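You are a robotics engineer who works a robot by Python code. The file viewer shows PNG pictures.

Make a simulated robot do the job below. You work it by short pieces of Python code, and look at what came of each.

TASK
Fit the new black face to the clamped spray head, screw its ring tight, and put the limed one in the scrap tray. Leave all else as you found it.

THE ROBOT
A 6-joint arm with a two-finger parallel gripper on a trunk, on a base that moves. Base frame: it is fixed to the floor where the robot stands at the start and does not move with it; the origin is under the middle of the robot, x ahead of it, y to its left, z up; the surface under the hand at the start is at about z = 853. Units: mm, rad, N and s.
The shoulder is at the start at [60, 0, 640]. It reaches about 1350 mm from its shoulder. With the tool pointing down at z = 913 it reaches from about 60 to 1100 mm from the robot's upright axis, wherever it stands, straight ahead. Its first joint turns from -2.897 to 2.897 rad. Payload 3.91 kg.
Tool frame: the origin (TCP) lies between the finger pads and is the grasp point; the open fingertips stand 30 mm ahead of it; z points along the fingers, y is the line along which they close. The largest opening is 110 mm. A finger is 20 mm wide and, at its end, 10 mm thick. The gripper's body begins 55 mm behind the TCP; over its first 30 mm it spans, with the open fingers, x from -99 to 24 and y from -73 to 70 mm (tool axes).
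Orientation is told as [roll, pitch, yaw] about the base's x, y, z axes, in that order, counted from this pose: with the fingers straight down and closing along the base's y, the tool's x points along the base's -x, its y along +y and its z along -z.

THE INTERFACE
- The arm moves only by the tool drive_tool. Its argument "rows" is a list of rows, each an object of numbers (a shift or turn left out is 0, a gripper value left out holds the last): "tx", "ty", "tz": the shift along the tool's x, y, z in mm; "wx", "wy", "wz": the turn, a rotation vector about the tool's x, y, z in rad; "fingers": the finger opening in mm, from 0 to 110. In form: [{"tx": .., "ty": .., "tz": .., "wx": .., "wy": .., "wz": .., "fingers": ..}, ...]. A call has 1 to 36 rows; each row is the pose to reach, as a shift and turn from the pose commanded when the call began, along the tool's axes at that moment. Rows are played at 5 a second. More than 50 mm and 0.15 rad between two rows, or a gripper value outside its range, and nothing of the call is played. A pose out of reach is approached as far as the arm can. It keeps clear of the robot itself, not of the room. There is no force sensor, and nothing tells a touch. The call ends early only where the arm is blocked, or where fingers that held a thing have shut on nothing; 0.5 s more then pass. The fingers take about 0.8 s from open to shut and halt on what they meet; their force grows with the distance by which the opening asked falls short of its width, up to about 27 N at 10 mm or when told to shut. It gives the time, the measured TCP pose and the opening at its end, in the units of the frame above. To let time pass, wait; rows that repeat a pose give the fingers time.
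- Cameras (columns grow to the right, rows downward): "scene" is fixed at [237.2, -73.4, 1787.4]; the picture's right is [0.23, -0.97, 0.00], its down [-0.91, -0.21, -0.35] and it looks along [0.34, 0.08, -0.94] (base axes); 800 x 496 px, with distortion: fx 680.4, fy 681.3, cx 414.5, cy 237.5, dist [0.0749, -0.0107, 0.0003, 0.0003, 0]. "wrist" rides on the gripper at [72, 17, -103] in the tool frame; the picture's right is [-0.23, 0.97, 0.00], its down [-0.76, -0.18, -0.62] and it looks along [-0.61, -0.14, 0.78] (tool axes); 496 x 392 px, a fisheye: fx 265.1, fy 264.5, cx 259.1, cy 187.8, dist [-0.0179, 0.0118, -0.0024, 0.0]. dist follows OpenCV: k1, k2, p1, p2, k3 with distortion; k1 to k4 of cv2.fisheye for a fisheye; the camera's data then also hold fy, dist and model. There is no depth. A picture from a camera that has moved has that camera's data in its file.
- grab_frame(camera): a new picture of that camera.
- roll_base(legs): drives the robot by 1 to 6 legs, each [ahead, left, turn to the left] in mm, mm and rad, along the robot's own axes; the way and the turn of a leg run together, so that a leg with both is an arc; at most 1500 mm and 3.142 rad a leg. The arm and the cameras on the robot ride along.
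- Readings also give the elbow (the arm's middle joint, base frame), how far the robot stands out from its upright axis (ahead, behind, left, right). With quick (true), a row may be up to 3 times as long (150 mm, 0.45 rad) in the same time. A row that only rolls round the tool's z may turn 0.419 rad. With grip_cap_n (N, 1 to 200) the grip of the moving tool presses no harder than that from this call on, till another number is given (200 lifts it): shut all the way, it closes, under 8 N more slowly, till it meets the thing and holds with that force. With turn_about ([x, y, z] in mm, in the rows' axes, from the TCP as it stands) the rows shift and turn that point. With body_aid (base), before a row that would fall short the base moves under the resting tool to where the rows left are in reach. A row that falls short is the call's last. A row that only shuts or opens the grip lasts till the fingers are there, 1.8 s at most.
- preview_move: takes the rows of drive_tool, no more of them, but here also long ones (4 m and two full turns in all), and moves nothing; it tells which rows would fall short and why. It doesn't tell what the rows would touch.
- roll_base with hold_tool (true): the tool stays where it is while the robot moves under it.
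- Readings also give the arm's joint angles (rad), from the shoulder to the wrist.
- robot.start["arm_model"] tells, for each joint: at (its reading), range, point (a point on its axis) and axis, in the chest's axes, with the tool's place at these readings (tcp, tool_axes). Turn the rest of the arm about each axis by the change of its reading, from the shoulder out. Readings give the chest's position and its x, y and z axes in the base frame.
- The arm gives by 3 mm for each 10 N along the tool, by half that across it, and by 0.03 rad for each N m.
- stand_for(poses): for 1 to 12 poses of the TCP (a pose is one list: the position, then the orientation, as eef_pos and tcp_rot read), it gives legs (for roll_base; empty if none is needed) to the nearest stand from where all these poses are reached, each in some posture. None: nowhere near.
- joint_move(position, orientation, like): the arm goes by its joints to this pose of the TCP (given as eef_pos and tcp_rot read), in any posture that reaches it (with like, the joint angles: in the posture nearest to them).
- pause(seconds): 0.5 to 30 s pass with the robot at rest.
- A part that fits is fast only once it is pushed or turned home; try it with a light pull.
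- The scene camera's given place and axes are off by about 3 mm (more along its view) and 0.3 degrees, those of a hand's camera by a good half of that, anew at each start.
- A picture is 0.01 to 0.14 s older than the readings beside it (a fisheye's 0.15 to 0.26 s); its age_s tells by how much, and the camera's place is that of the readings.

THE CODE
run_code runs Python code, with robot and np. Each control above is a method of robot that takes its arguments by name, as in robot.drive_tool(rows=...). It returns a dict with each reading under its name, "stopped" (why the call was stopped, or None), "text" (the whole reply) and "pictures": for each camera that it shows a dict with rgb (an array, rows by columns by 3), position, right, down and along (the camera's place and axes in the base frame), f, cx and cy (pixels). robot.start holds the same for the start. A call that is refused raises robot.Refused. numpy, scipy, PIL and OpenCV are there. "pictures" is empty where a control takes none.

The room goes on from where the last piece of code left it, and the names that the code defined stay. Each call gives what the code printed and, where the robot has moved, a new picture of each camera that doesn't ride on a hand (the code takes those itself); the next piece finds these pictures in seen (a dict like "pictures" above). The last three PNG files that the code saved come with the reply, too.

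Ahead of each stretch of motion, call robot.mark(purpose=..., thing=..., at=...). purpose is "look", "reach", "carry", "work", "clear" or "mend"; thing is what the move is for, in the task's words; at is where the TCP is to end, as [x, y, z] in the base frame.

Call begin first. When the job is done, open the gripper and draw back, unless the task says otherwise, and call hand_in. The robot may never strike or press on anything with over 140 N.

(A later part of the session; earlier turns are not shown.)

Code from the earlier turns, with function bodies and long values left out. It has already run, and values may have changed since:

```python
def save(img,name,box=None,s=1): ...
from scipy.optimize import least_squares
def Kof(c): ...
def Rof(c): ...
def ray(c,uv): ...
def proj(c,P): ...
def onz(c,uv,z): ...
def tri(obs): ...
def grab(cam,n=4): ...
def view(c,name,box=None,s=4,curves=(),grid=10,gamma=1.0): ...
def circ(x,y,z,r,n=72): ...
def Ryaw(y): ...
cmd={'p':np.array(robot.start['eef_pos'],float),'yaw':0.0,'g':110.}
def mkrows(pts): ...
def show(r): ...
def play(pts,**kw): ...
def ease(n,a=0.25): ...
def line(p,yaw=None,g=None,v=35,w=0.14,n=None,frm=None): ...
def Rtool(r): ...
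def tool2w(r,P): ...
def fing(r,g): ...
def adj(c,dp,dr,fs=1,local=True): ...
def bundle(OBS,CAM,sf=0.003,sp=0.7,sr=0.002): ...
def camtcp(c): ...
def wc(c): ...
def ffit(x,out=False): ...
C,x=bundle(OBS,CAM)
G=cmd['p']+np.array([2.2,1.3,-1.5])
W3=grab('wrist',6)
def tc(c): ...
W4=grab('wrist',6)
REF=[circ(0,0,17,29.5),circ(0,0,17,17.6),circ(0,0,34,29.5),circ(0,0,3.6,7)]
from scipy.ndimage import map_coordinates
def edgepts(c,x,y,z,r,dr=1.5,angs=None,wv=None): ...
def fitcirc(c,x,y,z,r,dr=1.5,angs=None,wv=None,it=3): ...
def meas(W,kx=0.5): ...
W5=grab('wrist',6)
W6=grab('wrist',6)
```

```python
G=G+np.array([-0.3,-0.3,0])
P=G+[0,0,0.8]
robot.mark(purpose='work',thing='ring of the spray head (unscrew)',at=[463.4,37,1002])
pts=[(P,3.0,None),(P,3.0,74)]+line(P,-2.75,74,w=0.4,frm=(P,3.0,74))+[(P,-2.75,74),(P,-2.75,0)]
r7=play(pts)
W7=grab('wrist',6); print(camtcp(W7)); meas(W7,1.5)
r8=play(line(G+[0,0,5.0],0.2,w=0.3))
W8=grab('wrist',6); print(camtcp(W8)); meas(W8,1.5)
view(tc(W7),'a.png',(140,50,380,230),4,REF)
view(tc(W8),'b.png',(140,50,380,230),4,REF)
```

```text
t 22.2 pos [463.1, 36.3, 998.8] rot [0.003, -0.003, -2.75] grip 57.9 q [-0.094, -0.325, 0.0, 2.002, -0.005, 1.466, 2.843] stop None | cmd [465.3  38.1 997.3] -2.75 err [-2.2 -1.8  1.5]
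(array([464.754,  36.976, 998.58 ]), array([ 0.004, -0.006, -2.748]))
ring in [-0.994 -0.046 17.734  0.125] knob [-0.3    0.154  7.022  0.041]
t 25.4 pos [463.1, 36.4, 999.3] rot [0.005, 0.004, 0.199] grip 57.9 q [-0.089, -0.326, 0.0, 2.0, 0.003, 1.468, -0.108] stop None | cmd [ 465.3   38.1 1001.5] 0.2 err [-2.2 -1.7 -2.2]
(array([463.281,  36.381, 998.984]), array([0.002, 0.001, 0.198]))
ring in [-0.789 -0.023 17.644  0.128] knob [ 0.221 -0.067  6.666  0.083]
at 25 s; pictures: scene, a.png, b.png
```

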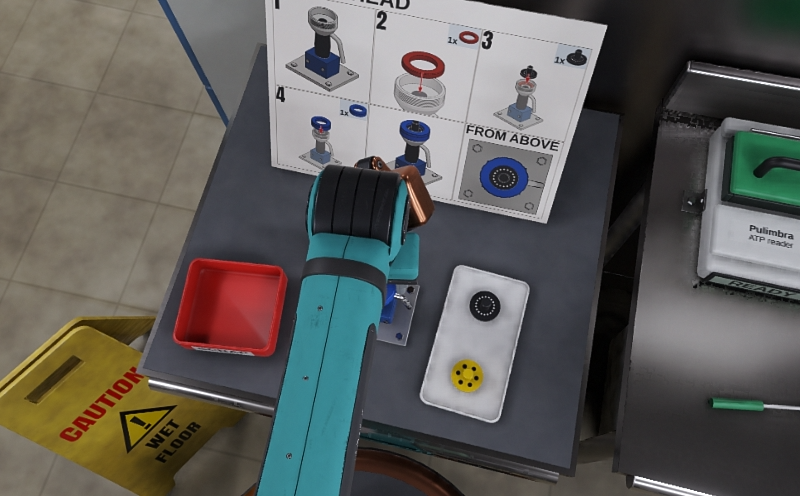

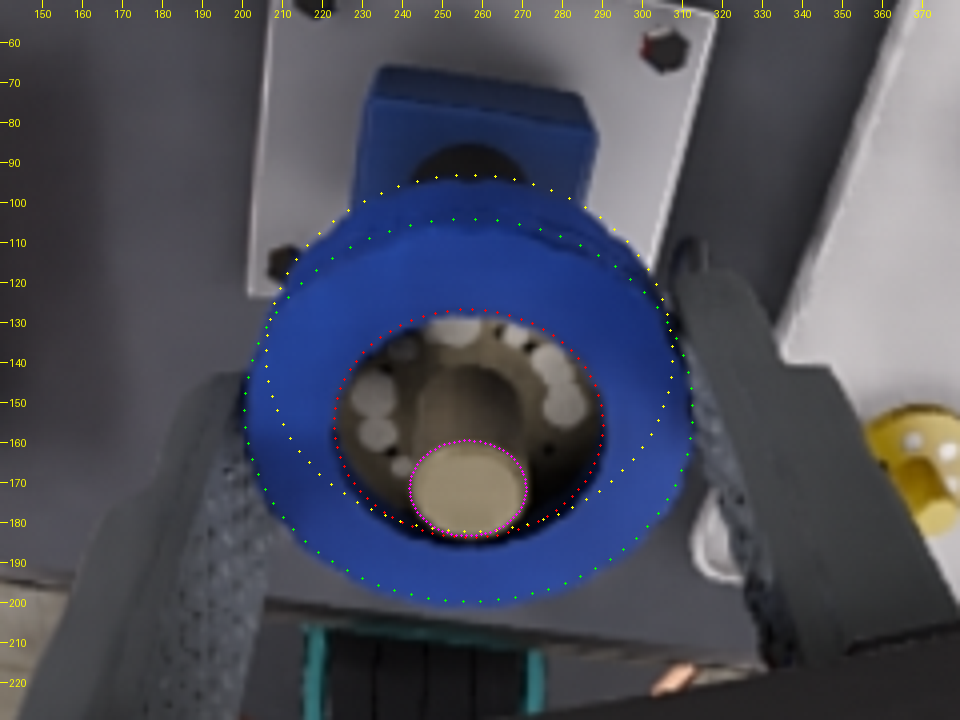

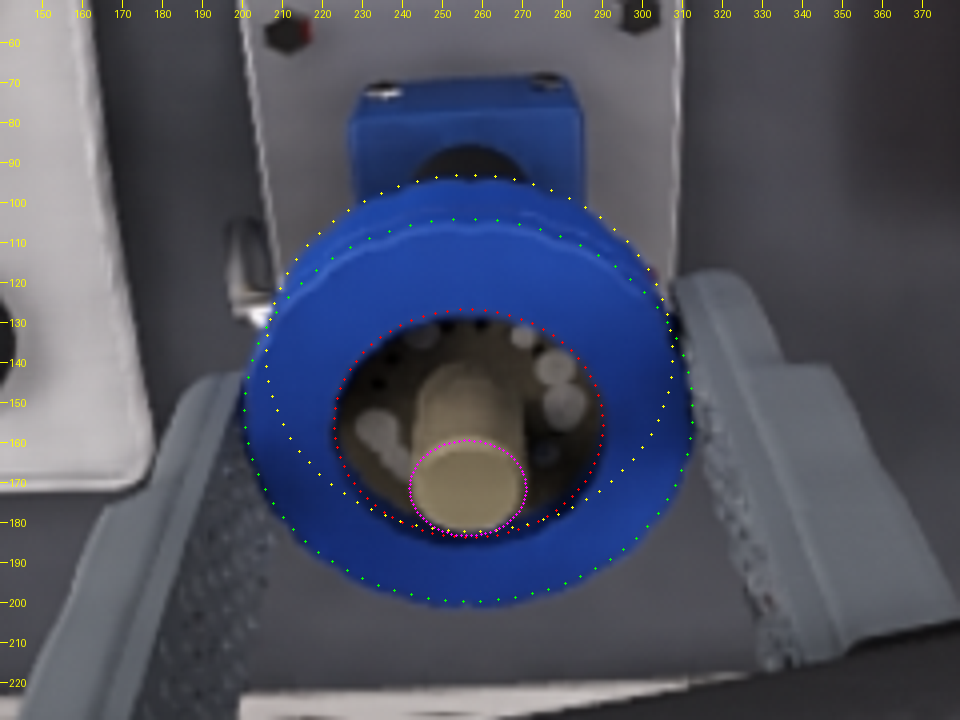

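```python
r9=play(line(G+[0,0,5.6],3.0,w=0.3))
W9=grab('wrist',6); print(camtcp(W9)); meas(W9,1.0)
view(tc(W9),'a.png',(140,50,380,230),4,REF)
```

```text
t 28.3 pos [463.6, 36.3, 1000.0] rot [0.001, 0.0, 2.999] grip 57.9 q [-0.093, -0.326, 0.0, 2.0, -0.003, 1.466, -2.904] stop None | cmd [ 465.3   38.1 1002.1] 3.0 err [-1.7 -1.8 -2.1]
(array([463.456,  36.464, 999.599]), array([ 0.005, -0.001,  2.998]))
ring in [-0.507  0.071 17.489  0.143] knob [0.746 0.409 6.824 0.076]
at 28 s; pictures: scene, a.png
```

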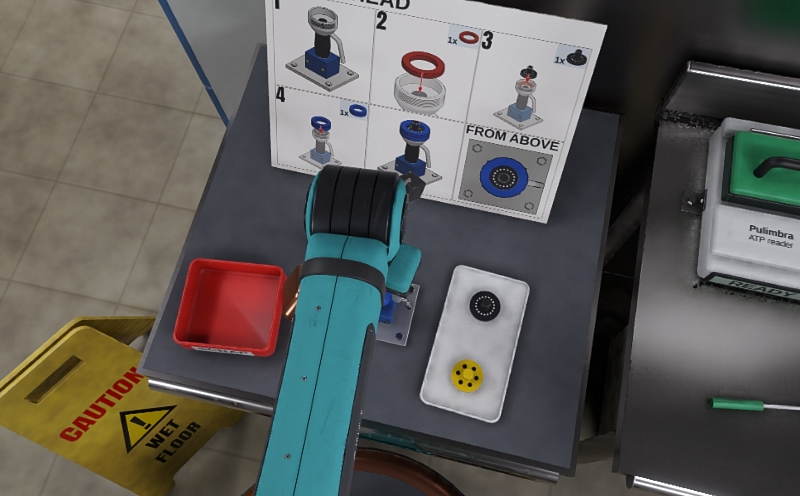

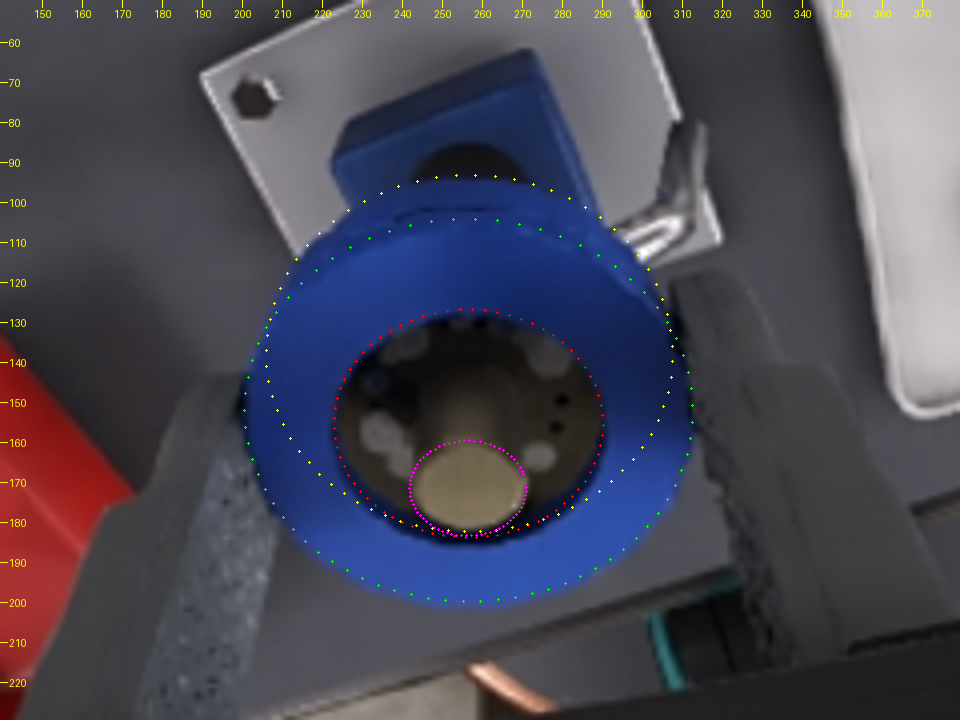

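```python
G=G+np.array([-0.3,0,0])
P=G+[0,0,1.6]
pts=[(P,3.0,None),(P,3.0,74)]+line(P,-2.75,74,w=0.4,frm=(P,3.0,74))+[(P,-2.75,74),(P,-2.75,0)]
r10=play(pts)
W10=grab('wrist',6); print(camtcp(W10)); meas(W10,0.5)
r11=play(line(P+[0,0,4.2],0.2,w=0.3))
W11=grab('wrist',6); print(camtcp(W11)); meas(W11,1.5)
view(tc(W10),'a.png',(140,50,380,230),4,REF)
view(tc(W11),'b.png',(140,50,380,230),4,REF)
```

```text
t 34.4 pos [461.8, 36.6, 998.5] rot [0.002, -0.003, -2.752] grip 58.4 q [-0.093, -0.326, 0.0, 2.002, -0.002, 1.468, 2.843] stop None | cmd [465.   38.1 998.1] -2.75 err [-3.2 -1.5  0.4]
(array([464.189,  38.285, 999.164]), array([ 0.002, -0.003, -2.75 ]))
ring in [-0.611 -0.231 17.972  0.11 ] knob [1.156 0.136 6.997 0.091]
t 37.6 pos [462.0, 36.2, 999.3] rot [0.005, -0.005, 0.203] grip 58.4 q [-0.089, -0.328, 0.0, 2.002, 0.005, 1.464, -0.115] stop None | cmd [ 465.    38.1 1002.3] 0.2 err [-3.  -1.9 -3. ]
(array([463.516,  36.031, 999.654]), array([ 0.004, -0.004,  0.204]))
ring in [-0.401 -0.059 17.712  0.182] knob [1.194 0.221 6.394 0.12 ]
at 38 s; pictures: scene, a.png, b.png
```

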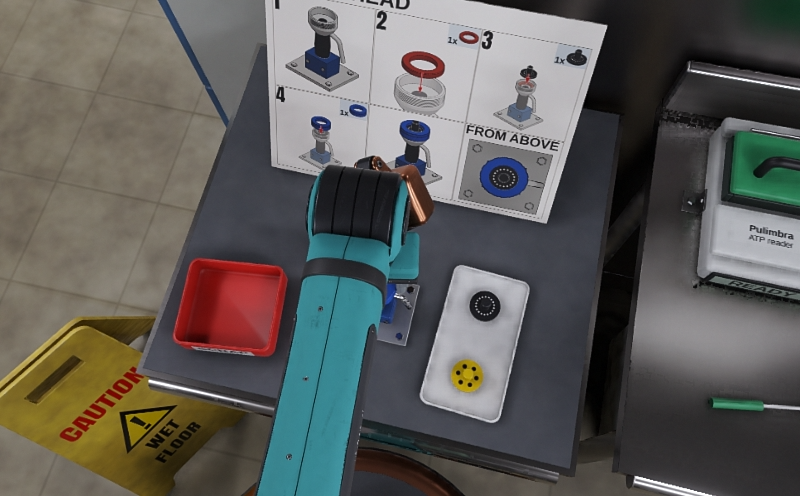

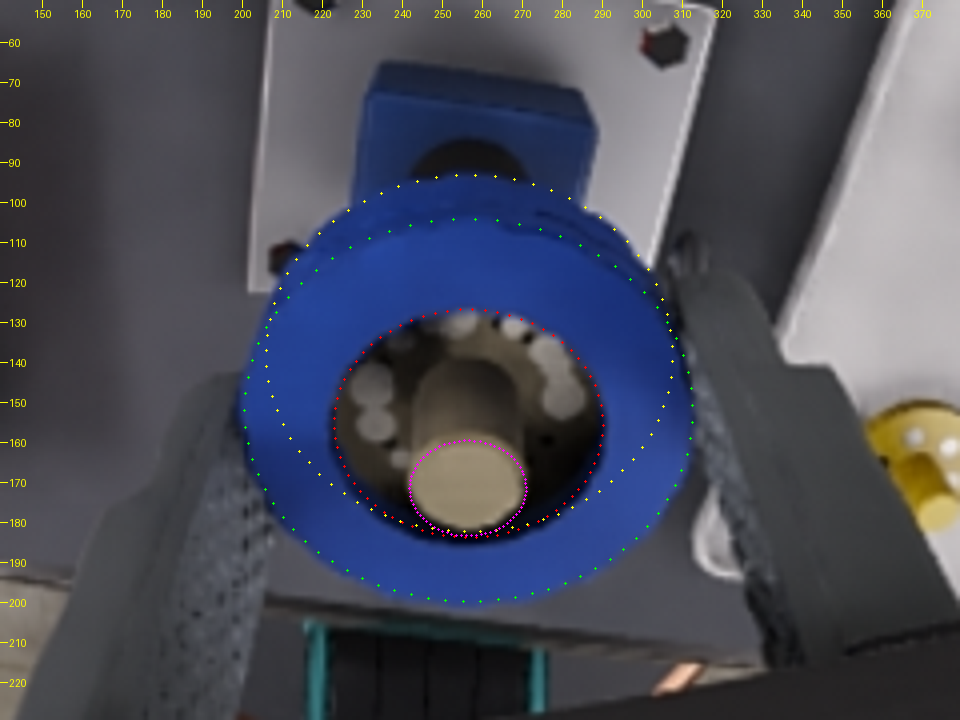

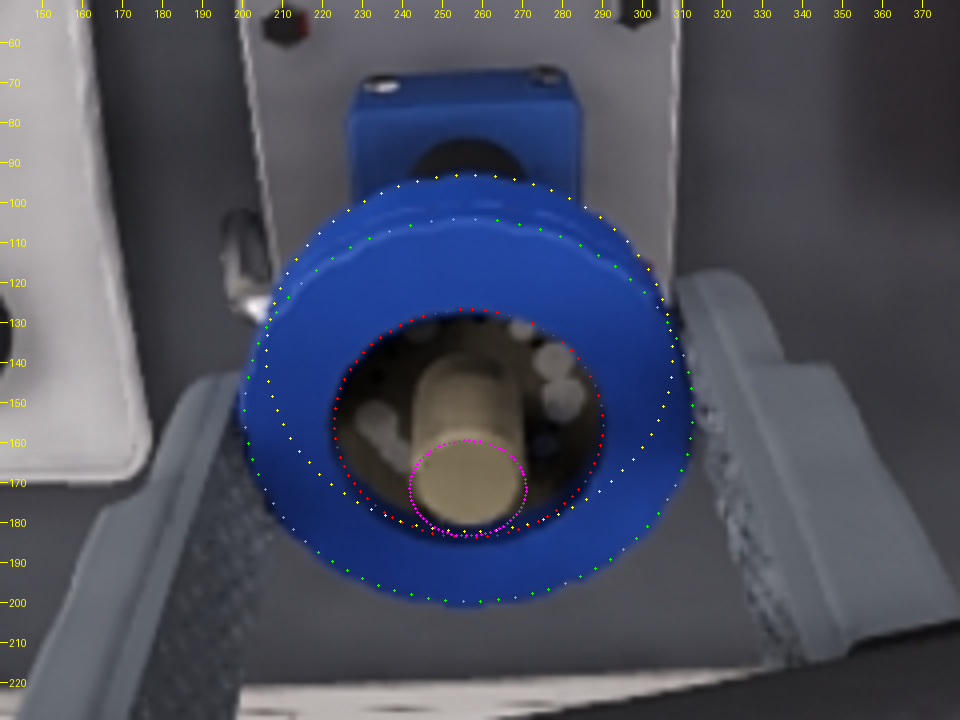

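```python
r12=play(line(P+[0,0,4.8],3.0,w=0.3))
W12=grab('wrist',6); print(camtcp(W12)); meas(W12,2.0)
view(tc(W12),'a.png',(140,50,380,230),4,REF)
```

```text
t 40.5 pos [462.7, 37.6, 1000.7] rot [0.004, -0.006, 3.0] grip 58.2 q [-0.093, -0.325, 0.0, 1.998, -0.002, 1.473, -2.906] stop None | cmd [ 465.    38.1 1002.9] 3.0 err [-2.3 -0.5 -2.2]
(array([ 463.704,   35.902, 1001.348]), array([ 0.005, -0.007,  3.   ]))
ring in [-0.291 -0.058 17.608  0.139] knob [1.416 0.486 6.39  0.13 ]
at 40 s; pictures: scene, a.png
```

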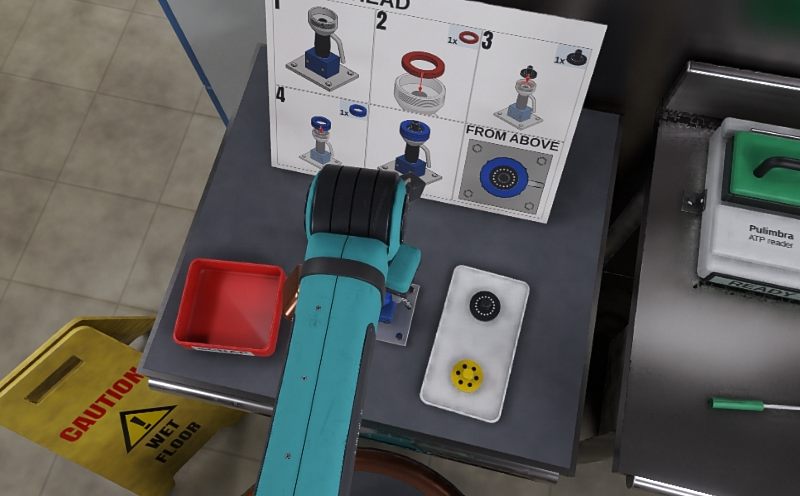

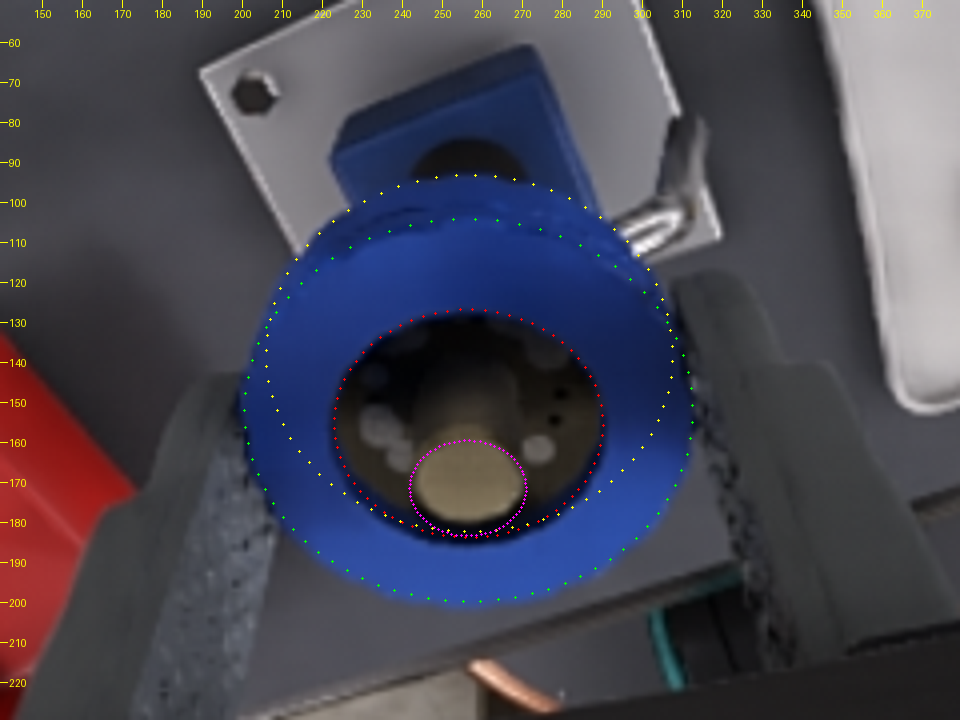

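```python
P=G+[0,0,2.7]
pts=[(P,3.0,None),(P,3.0,74)]+line(P,-2.75,74,w=0.4,frm=(P,3.0,74))+[(P,-2.75,74),(P,-2.75,0)]
r13=play(pts)
W13=grab('wrist',6); print(camtcp(W13)); meas(W13,1.5)
r14=play(line(P+[0,0,4.2],0.2,w=0.3))
W14=grab('wrist',6); print(camtcp(W14)); meas(W14,2.5)
view(tc(W13),'a.png',(140,50,380,230),4,REF)
view(tc(W14),'b.png',(140,50,380,230),4,REF)
```

```text
t 46.3 pos [462.7, 37.3, 1000.3] rot [-0.001, -0.005, -2.749] grip 58.6 q [-0.093, -0.325, 0.0, 1.998, -0.002, 1.471, 2.841] stop None | cmd [465.   38.1 999.2] -2.75 err [-2.3 -0.8  1.1]
(array([463.497,  37.027, 998.922]), array([-0.   , -0.007, -2.748]))
ring in [-0.871 -0.293 17.964  0.097] knob [1.736 0.316 6.99  0.052]
t 49.5 pos [463.8, 37.3, 1004.2] rot [-0.004, 0.002, 0.2] grip 58.6 q [-0.093, -0.326, 0.0, 1.991, -0.005, 1.477, -0.108] stop None | cmd [ 465.    38.1 1003.4] 0.2 err [-1.2 -0.8  0.8]
(array([ 463.266,   35.49 , 1004.126]), array([-0.004,  0.001,  0.201]))
ring in [-0.554 -0.089 17.612  0.201] knob [4.83  1.084 7.001 0.116]
at 49 s; pictures: scene, a.png, b.png
```

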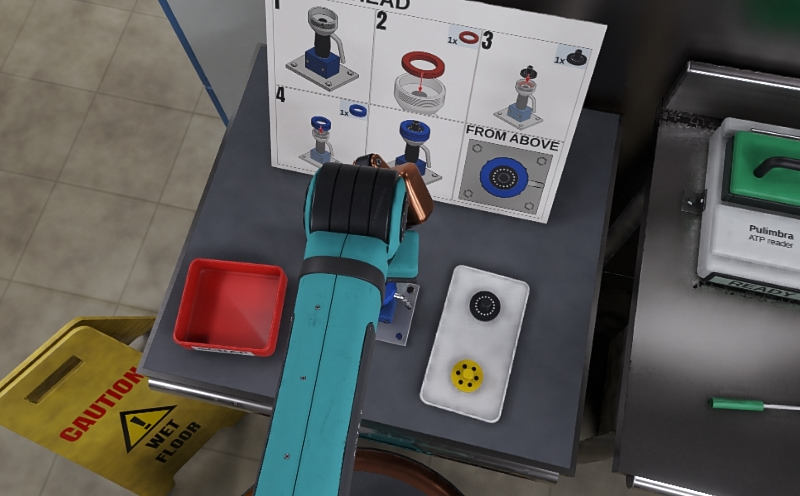

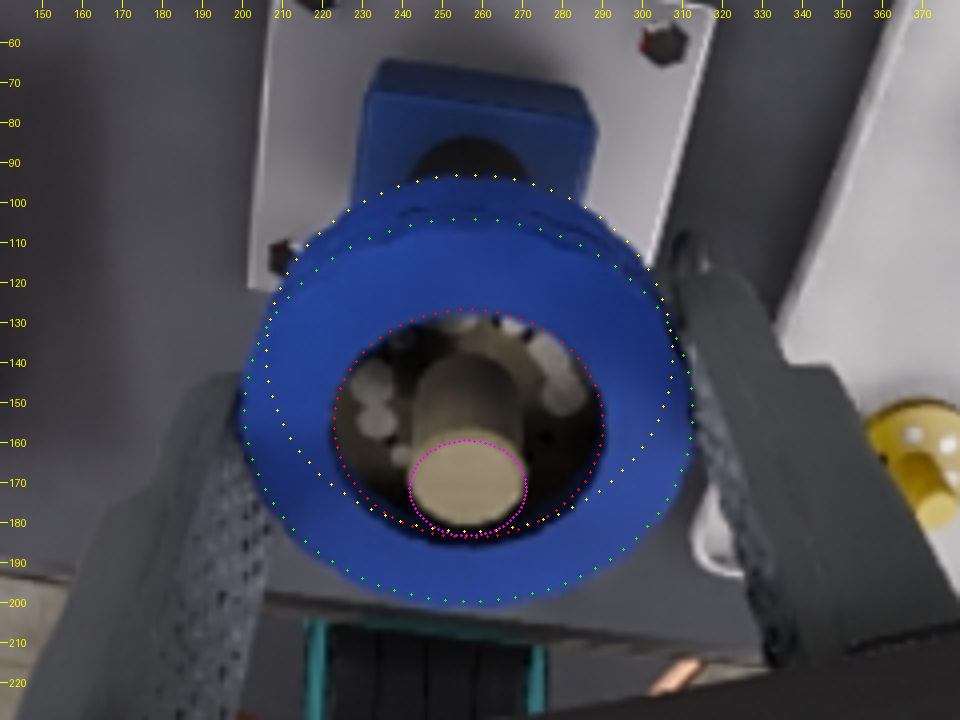

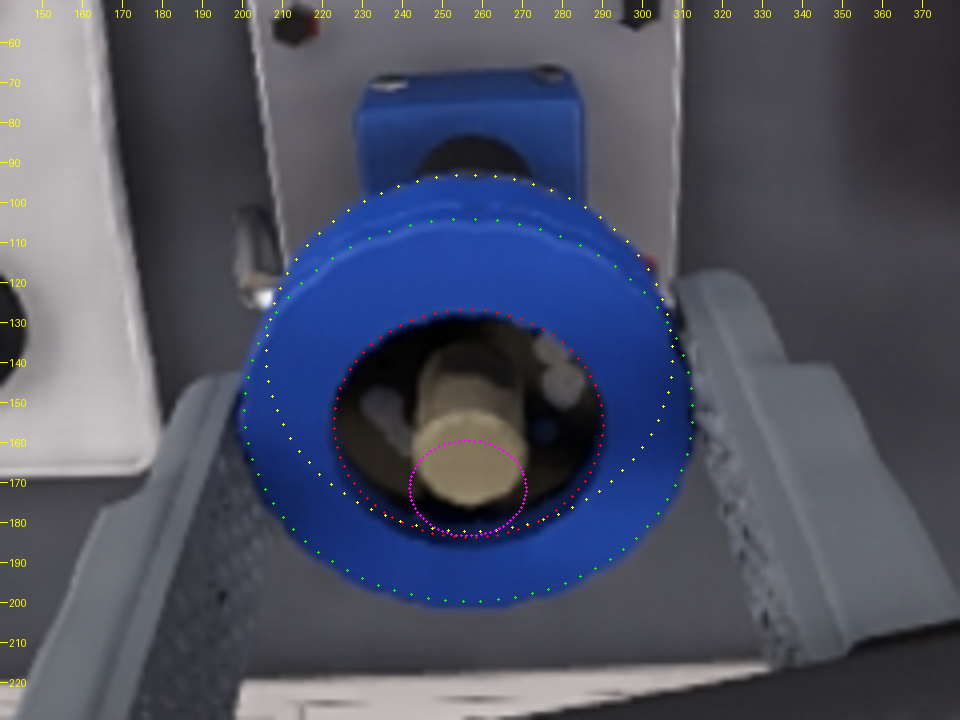

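```python
SC=C['S']
def sc(c):
    d=dict(SC); d['rgb']=c['rgb']; return d
S1=grab('scene',4)
print('4',tri([(SC,(279,97)),(C['W0'],(306.5,196.5))]))
print('ringpic',tri([(SC,(358,110.5)),(C['W0'],(220,210))]))
print('sheet bl',tri([(SC,(271,167)),(C['W0'],(301.5,112.5))]))
for a,b in [((191,259),(40,72)),((286,268),(124,56)),((273,356),(135,152)),((174,344),(61,153))]: print('red',tri([(SC,a),(C['W1'],b)]))
view(S1,'a.png',(160,245,300,375),7)
view(W14,'b.png',None,2.5,grid=20)
```

```text
4 (array([693.698, 228.398, 978.704]), [1.9894949228284526, 1.9894949228284322])
ringpic (array([702.874, 119.164, 967.184]), [0.38661413414725543, 0.3866141341474349])
sheet bl (array([640.636, 247.536, 859.614]), [1.4824854650952346, 1.4824854650950348])
red (array([465.851, 302.887, 886.517]), [0.915892226766364, 0.9158922267661911])
red (array([481.163, 170.134, 894.807]), [0.6250052199032107, 0.6250052199030272])
red (array([363.497, 158.074, 892.271]), [6.71468895829707, 6.714688958297067])
red (array([349.633, 284.668, 891.85 ]), [2.080153423945671, 2.0801534239454416])
at 49 s; pictures: a.png, b.png
```

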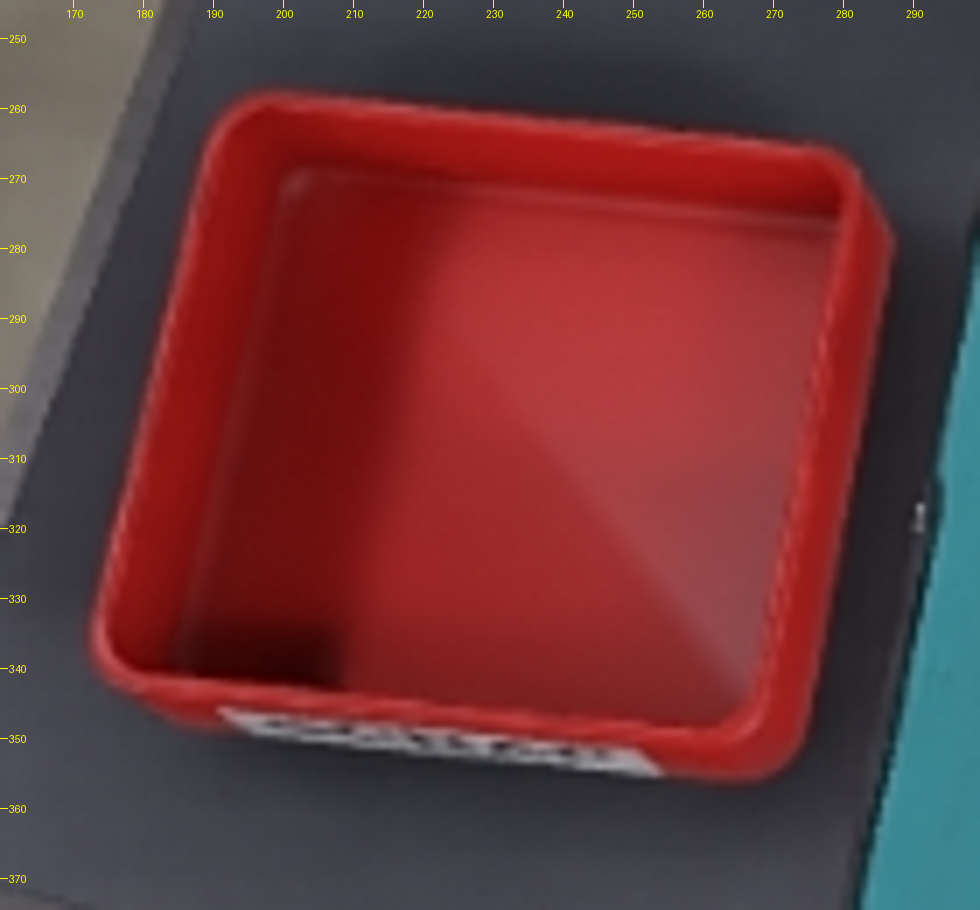

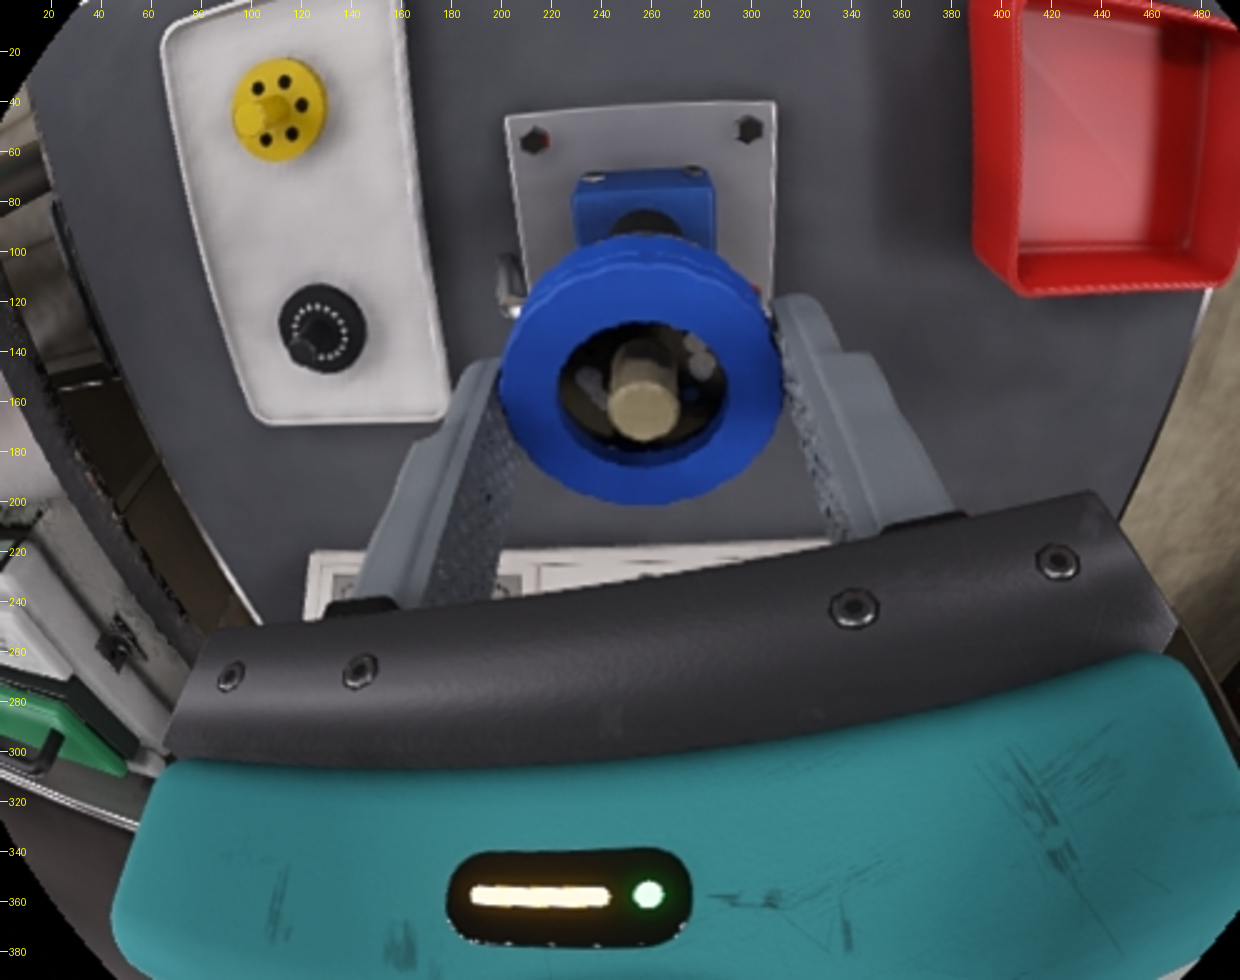

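```python
def path(wps,yaw=None,g=None,vmax=40,v0=5,v1=3,acc=7,rad=25,yr=(0.1,0.85),gat=0.0,wmax=0.14):
    W=[cmd['p']]+[np.array(w,float) for w in wps]; P=[W[0]]
    rads=rad if hasattr(rad,'__len__') else [rad]*(len(W)-2)
    for i in range(1,len(W)-1):
        a,b,c=W[i-1:i+2]; la,lc=np.linalg.norm(a-b),np.linalg.norm(c-b)
        pa=b+(a-b)/la*min(rads[i-1],la*(.5 if i>1 else .9)); pc=b+(c-b)/lc*min(rads[i-1],lc*(.5 if i<len(W)-2 else .9))
        P+=[(1-t)**2*pa+2*t*(1-t)*b+t*t*pc for t in np.linspace(0,1,12)]
    P=np.array(P+[W[-1]]); S=np.r_[0,np.cumsum(np.linalg.norm(np.diff(P,axis=0),axis=1))]; L=S[-1]
    s=np.linspace(0,L,2000); y0=cmd['yaw']; yaw=y0 if yaw is None else yaw
    u=np.clip((s/L-yr[0])/(yr[1]-yr[0]),0,1); u=np.interp(u,np.linspace(0,1,101),np.r_[0,ease(100,.15)]); Y=y0+(yaw-y0)*u
    v=np.minimum(vmax,np.minimum(np.sqrt(v0**2+2*acc*s),np.sqrt(v1**2+2*acc*.6*(L-s))))
    v=np.minimum(v,wmax/np.maximum(abs(np.gradient(Y,s)),1e-9))
    T=np.r_[0,np.cumsum(np.diff(s)/v[1:])]; n=int(np.ceil(T[-1])); out=[]
    for t in np.arange(1,n+1)/n*T[-1]:
        si=np.interp(t,T,s); out.append((np.array([np.interp(si,S,P[:,k]) for k in range(3)]),float(np.interp(si,s,Y)),g if si/L>=gat else None))
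    return out
GR=cmd['p'].copy()
SP=np.array([545,160.])
robot.mark(purpose='carry',thing='ring (set aside on the bench)',at=[*SP,885])
pts=path([[*GR[:2],1052],[*SP,1045],[*SP,883]],rad=[18,45],acc=5)
print(len(pts))
r15=play(pts)
W15=grab('wrist',6); print(camtcp(W15)); meas(W15)
view(tc(W15),'a.png',None,2.5,REF,grid=20)
```

```text
17
t 53.3 pos [542.4, 158.8, 890.8] rot [-0.004, 0.0, 0.2] grip 59.0 q [-0.319, -0.12, 0.0, 2.028, -0.003, 1.232, 0.119] stop None | cmd [545. 160. 883.] 0.2 err [-2.6 -1.2  7.8]
(array([543.233, 158.889, 889.013]), array([-0.003, -0.002,  0.201]))
ring in [ 3.36   0.727 16.66   0.233] knob [1.225 0.409 7.345 0.564]
at 53 s; pictures: scene, a.png
```

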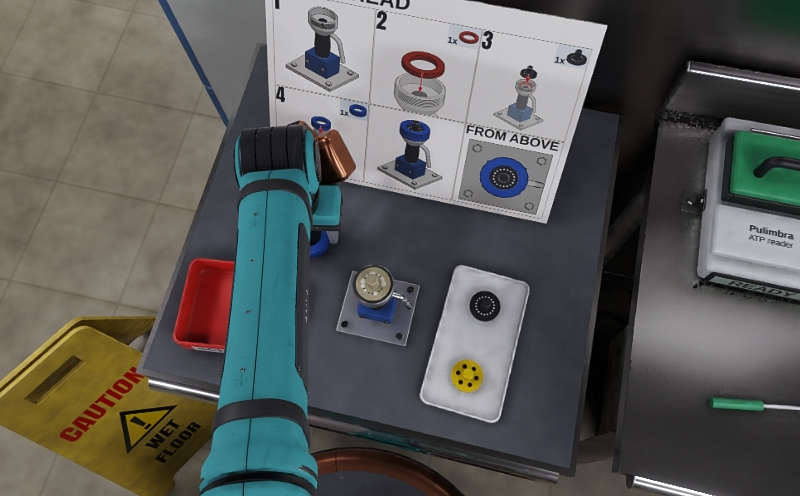

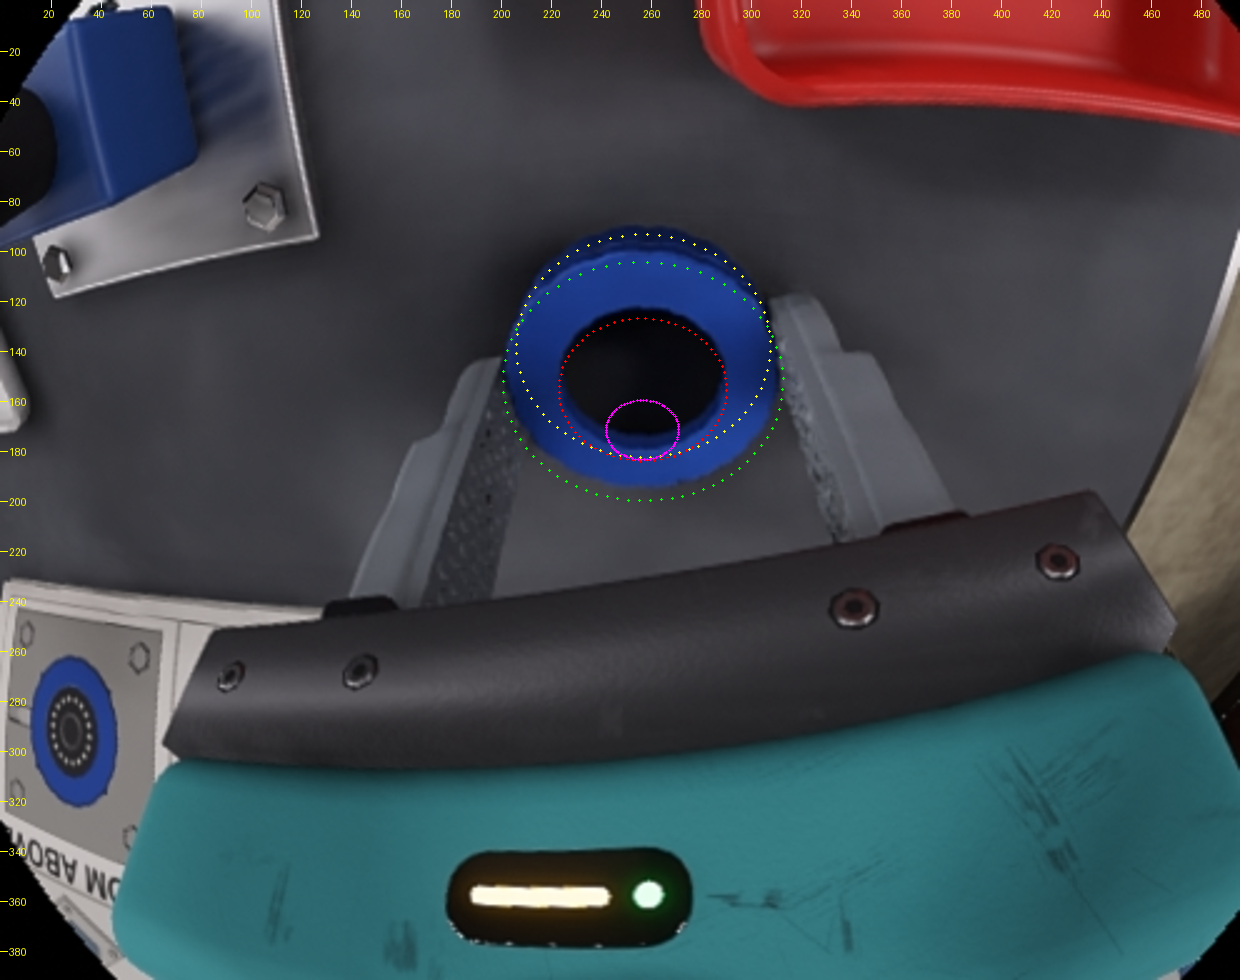

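```python
S2=grab('scene',6)
H=np.array([463.6,36.8])
view(sc(S2),'a.png',(335,250,425,325),10,[circ(*H,995.4,7),circ(*H,976,21.5,36)])
view(tc(W15),'b.png',(140,50,380,230),5,[circ(0.6,0,21.5,29.5),circ(0.6,0,21.5,17.5),circ(0.6,0,38,29.8)],gamma=.7)
```

```text
at 53 s; pictures: a.png, b.png
```

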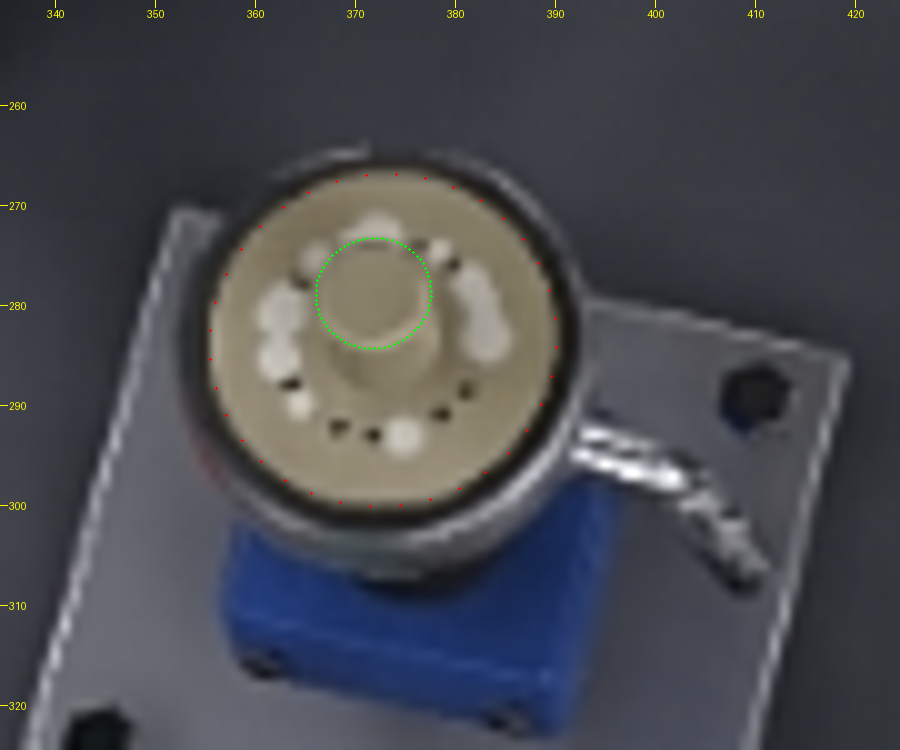

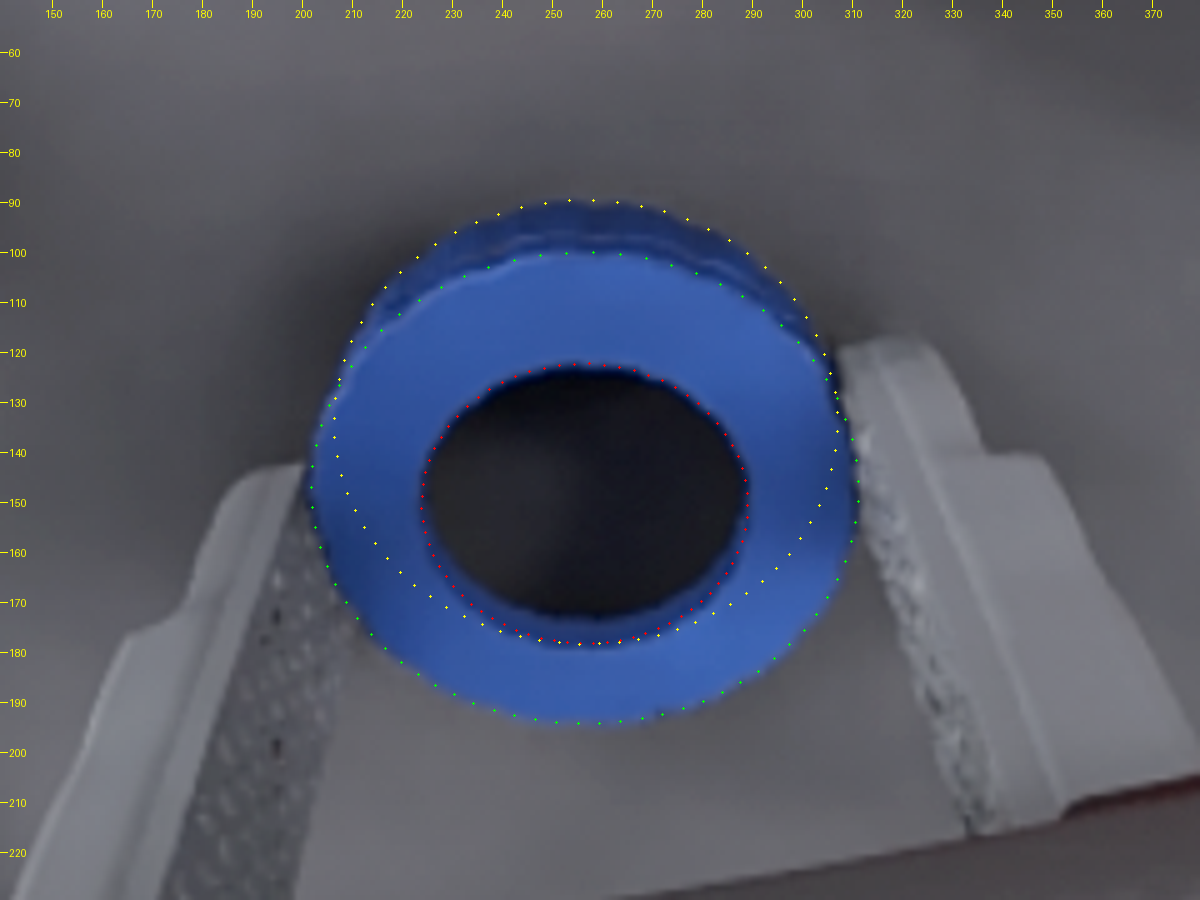

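```python
robot.mark(purpose='clear',thing='ring',at=[*SP,890])
play([([*SP,888],0.2,None),([*SP,888],0.2,74)])
robot.mark(purpose='reach',thing='limed face',at=[463.5,36.8,1012])
pts=path([[*SP,1050],[*GR[:2],1050],[*GR[:2],1011]],rad=[45,22],g=40,gat=0.25,v0=8)
print(len(pts))
r16=play(pts)
W16=grab('wrist',6); print(camtcp(W16))
view(tc(W16),'a.png',(180,80,340,210),8,[circ(0,0,16.8,7),circ(0,0,36.3,21.7)])
```

```text
t 54.3 pos [541.8, 158.0, 888.0] rot [-0.004, 0.002, 0.2] grip 73.6 q [-0.319, -0.12, 0.0, 2.03, -0.003, 1.23, 0.12] stop None | cmd [545. 160. 888.] 0.2 err [-3.2 -2.   0. ]
14
t 57.6 pos [463.1, 36.3, 1012.1] rot [-0.002, 0.0, 0.2] grip 39.6 q [-0.093, -0.326, 0.0, 1.977, -0.002, 1.489, -0.108] stop None | cmd [ 465.    38.1 1011. ] 0.2 err [-1.9 -1.8  1.1]
(array([ 463.552,   36.675, 1012.211]), array([-0.001,  0.   ,  0.2  ]))
at 58 s; pictures: scene, a.png
```

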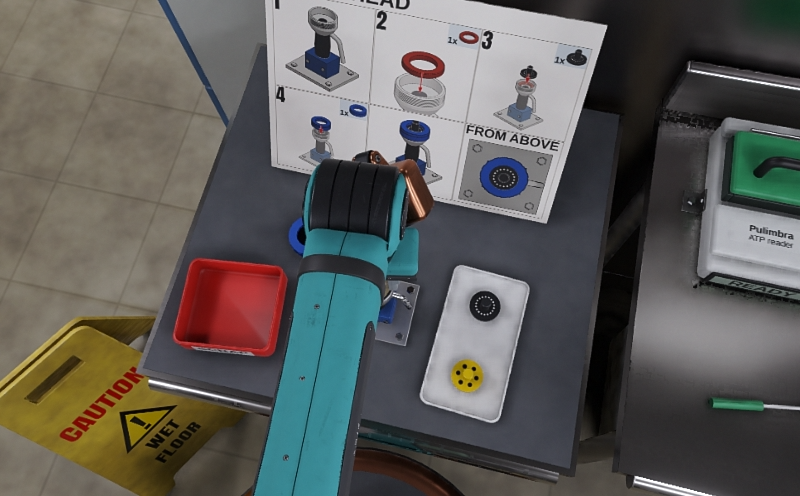

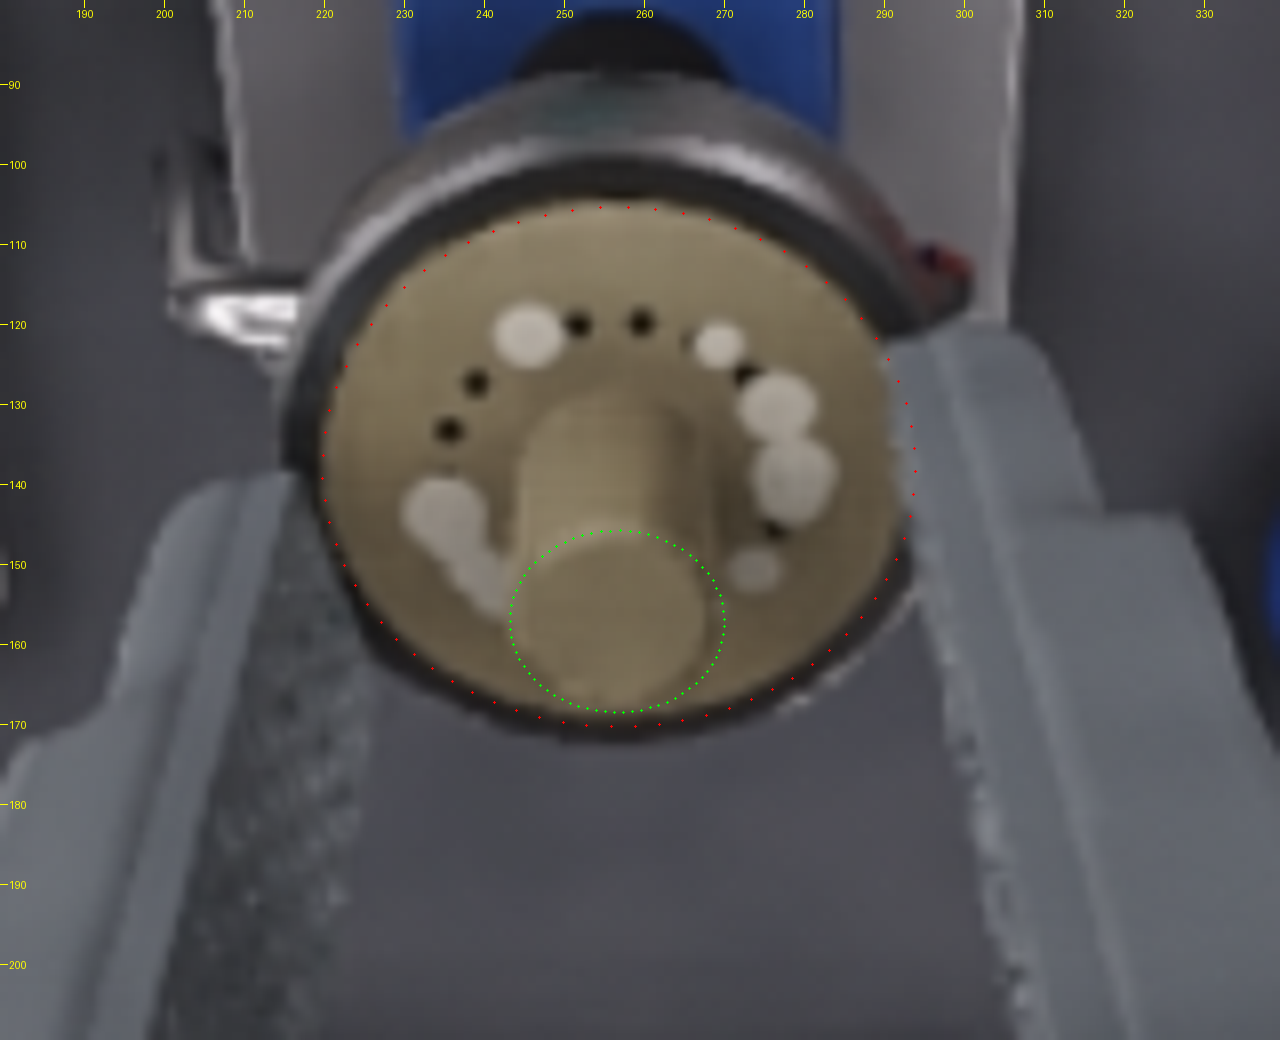

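```python
r17=play([(cmd['p'],0.2,0)])
W17=grab('wrist',6); print(camtcp(W17))
robot.mark(purpose='carry',thing='limed face (to the scrap tray)',at=[415,229,897])
r18=play(line([*GR[:2],1050],v=10))
W18=grab('wrist',6); print(camtcp(W18))
FREF=[circ(0,0,16.8,7),circ(0,0,36.3,21.7)]
view(tc(W17),'a.png',(180,60,340,190),6,FREF)
view(tc(W18),'b.png',(180,60,340,190),6,FREF)
```

```text
t 58.2 pos [463.0, 36.1, 1012.1] rot [-0.002, 0.002, 0.2] grip 12.6 q [-0.093, -0.326, 0.0, 1.977, -0.002, 1.491, -0.108] stop None | cmd [ 465.    38.1 1011. ] 0.2 err [-2.  -2.   1.1]
(array([ 463.471,   36.464, 1012.253]), array([-0.001,  0.001,  0.2  ]))
t 59.9 pos [462.1, 37.4, 1051.7] rot [-0.002, 0.002, 0.2] grip 12.6 q [-0.093, -0.325, 0.0, 1.906, -0.002, 1.56, -0.108] stop None | cmd [ 465.    38.1 1050. ] 0.2 err [-2.9 -0.7  1.7]
(array([ 463.506,   36.873, 1051.545]), array([-0.001, -0.   ,  0.202]))
at 60 s; pictures: scene, a.png, b.png
```

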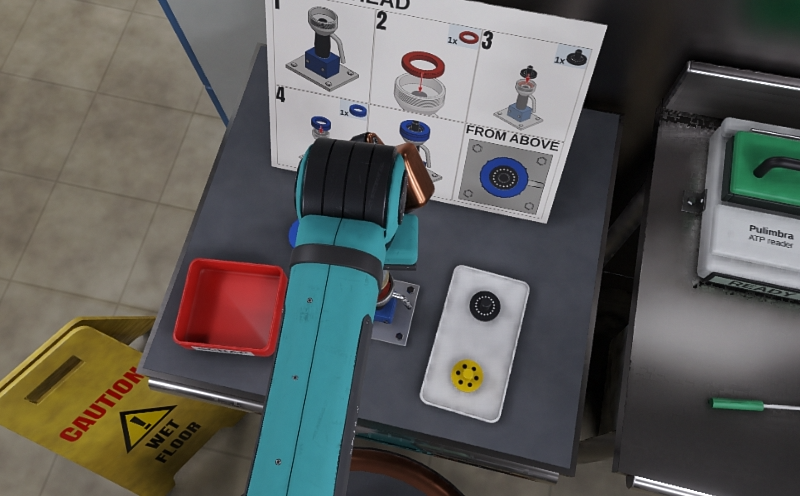

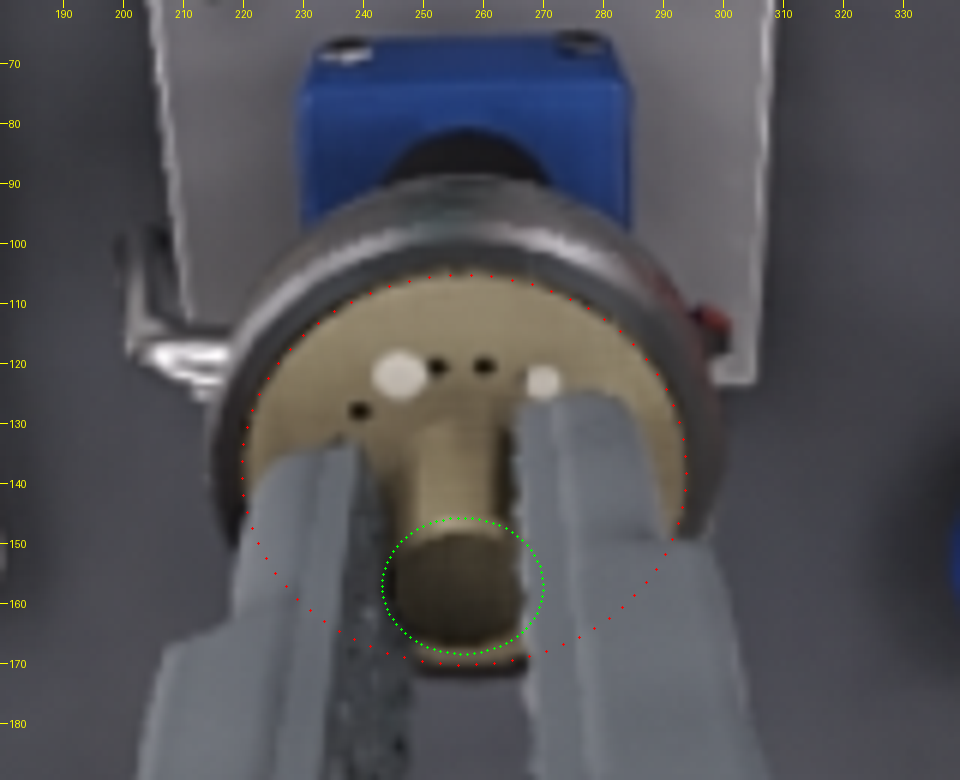

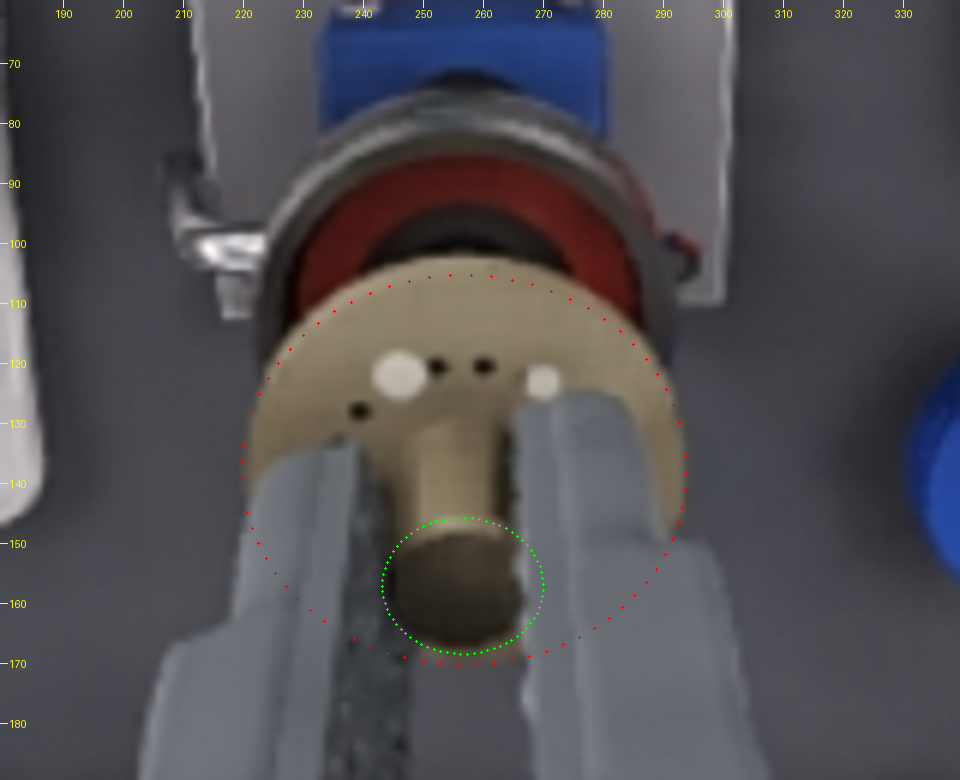

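```python
TR=np.array([417,228.])
pts=path([[*TR,1020],[*TR,896.5]],rad=[70],acc=6)
print(len(pts))
r19=play(pts)
W19=grab('wrist',6); print(camtcp(W19))
view(tc(W19),'a.png',None,2.5,FREF,grid=20)
S3=grab('scene',6)
view(sc(S3),'b.png',(335,250,425,325),10,[circ(*H,976,22.5,36)])
```

```text
15
t 63.2 pos [414.3, 227.9, 900.1] rot [-0.004, 0.0, 0.2] grip 12.6 q [-0.572, -0.276, 0.0, 2.145, -0.003, 1.272, 0.372] stop None | cmd [417.  228.  896.5] 0.2 err [-2.7 -0.1  3.6]
(array([414.804, 227.163, 900.088]), array([-0.002, -0.002,  0.202]))
at 63 s; pictures: scene, a.png, b.png
```

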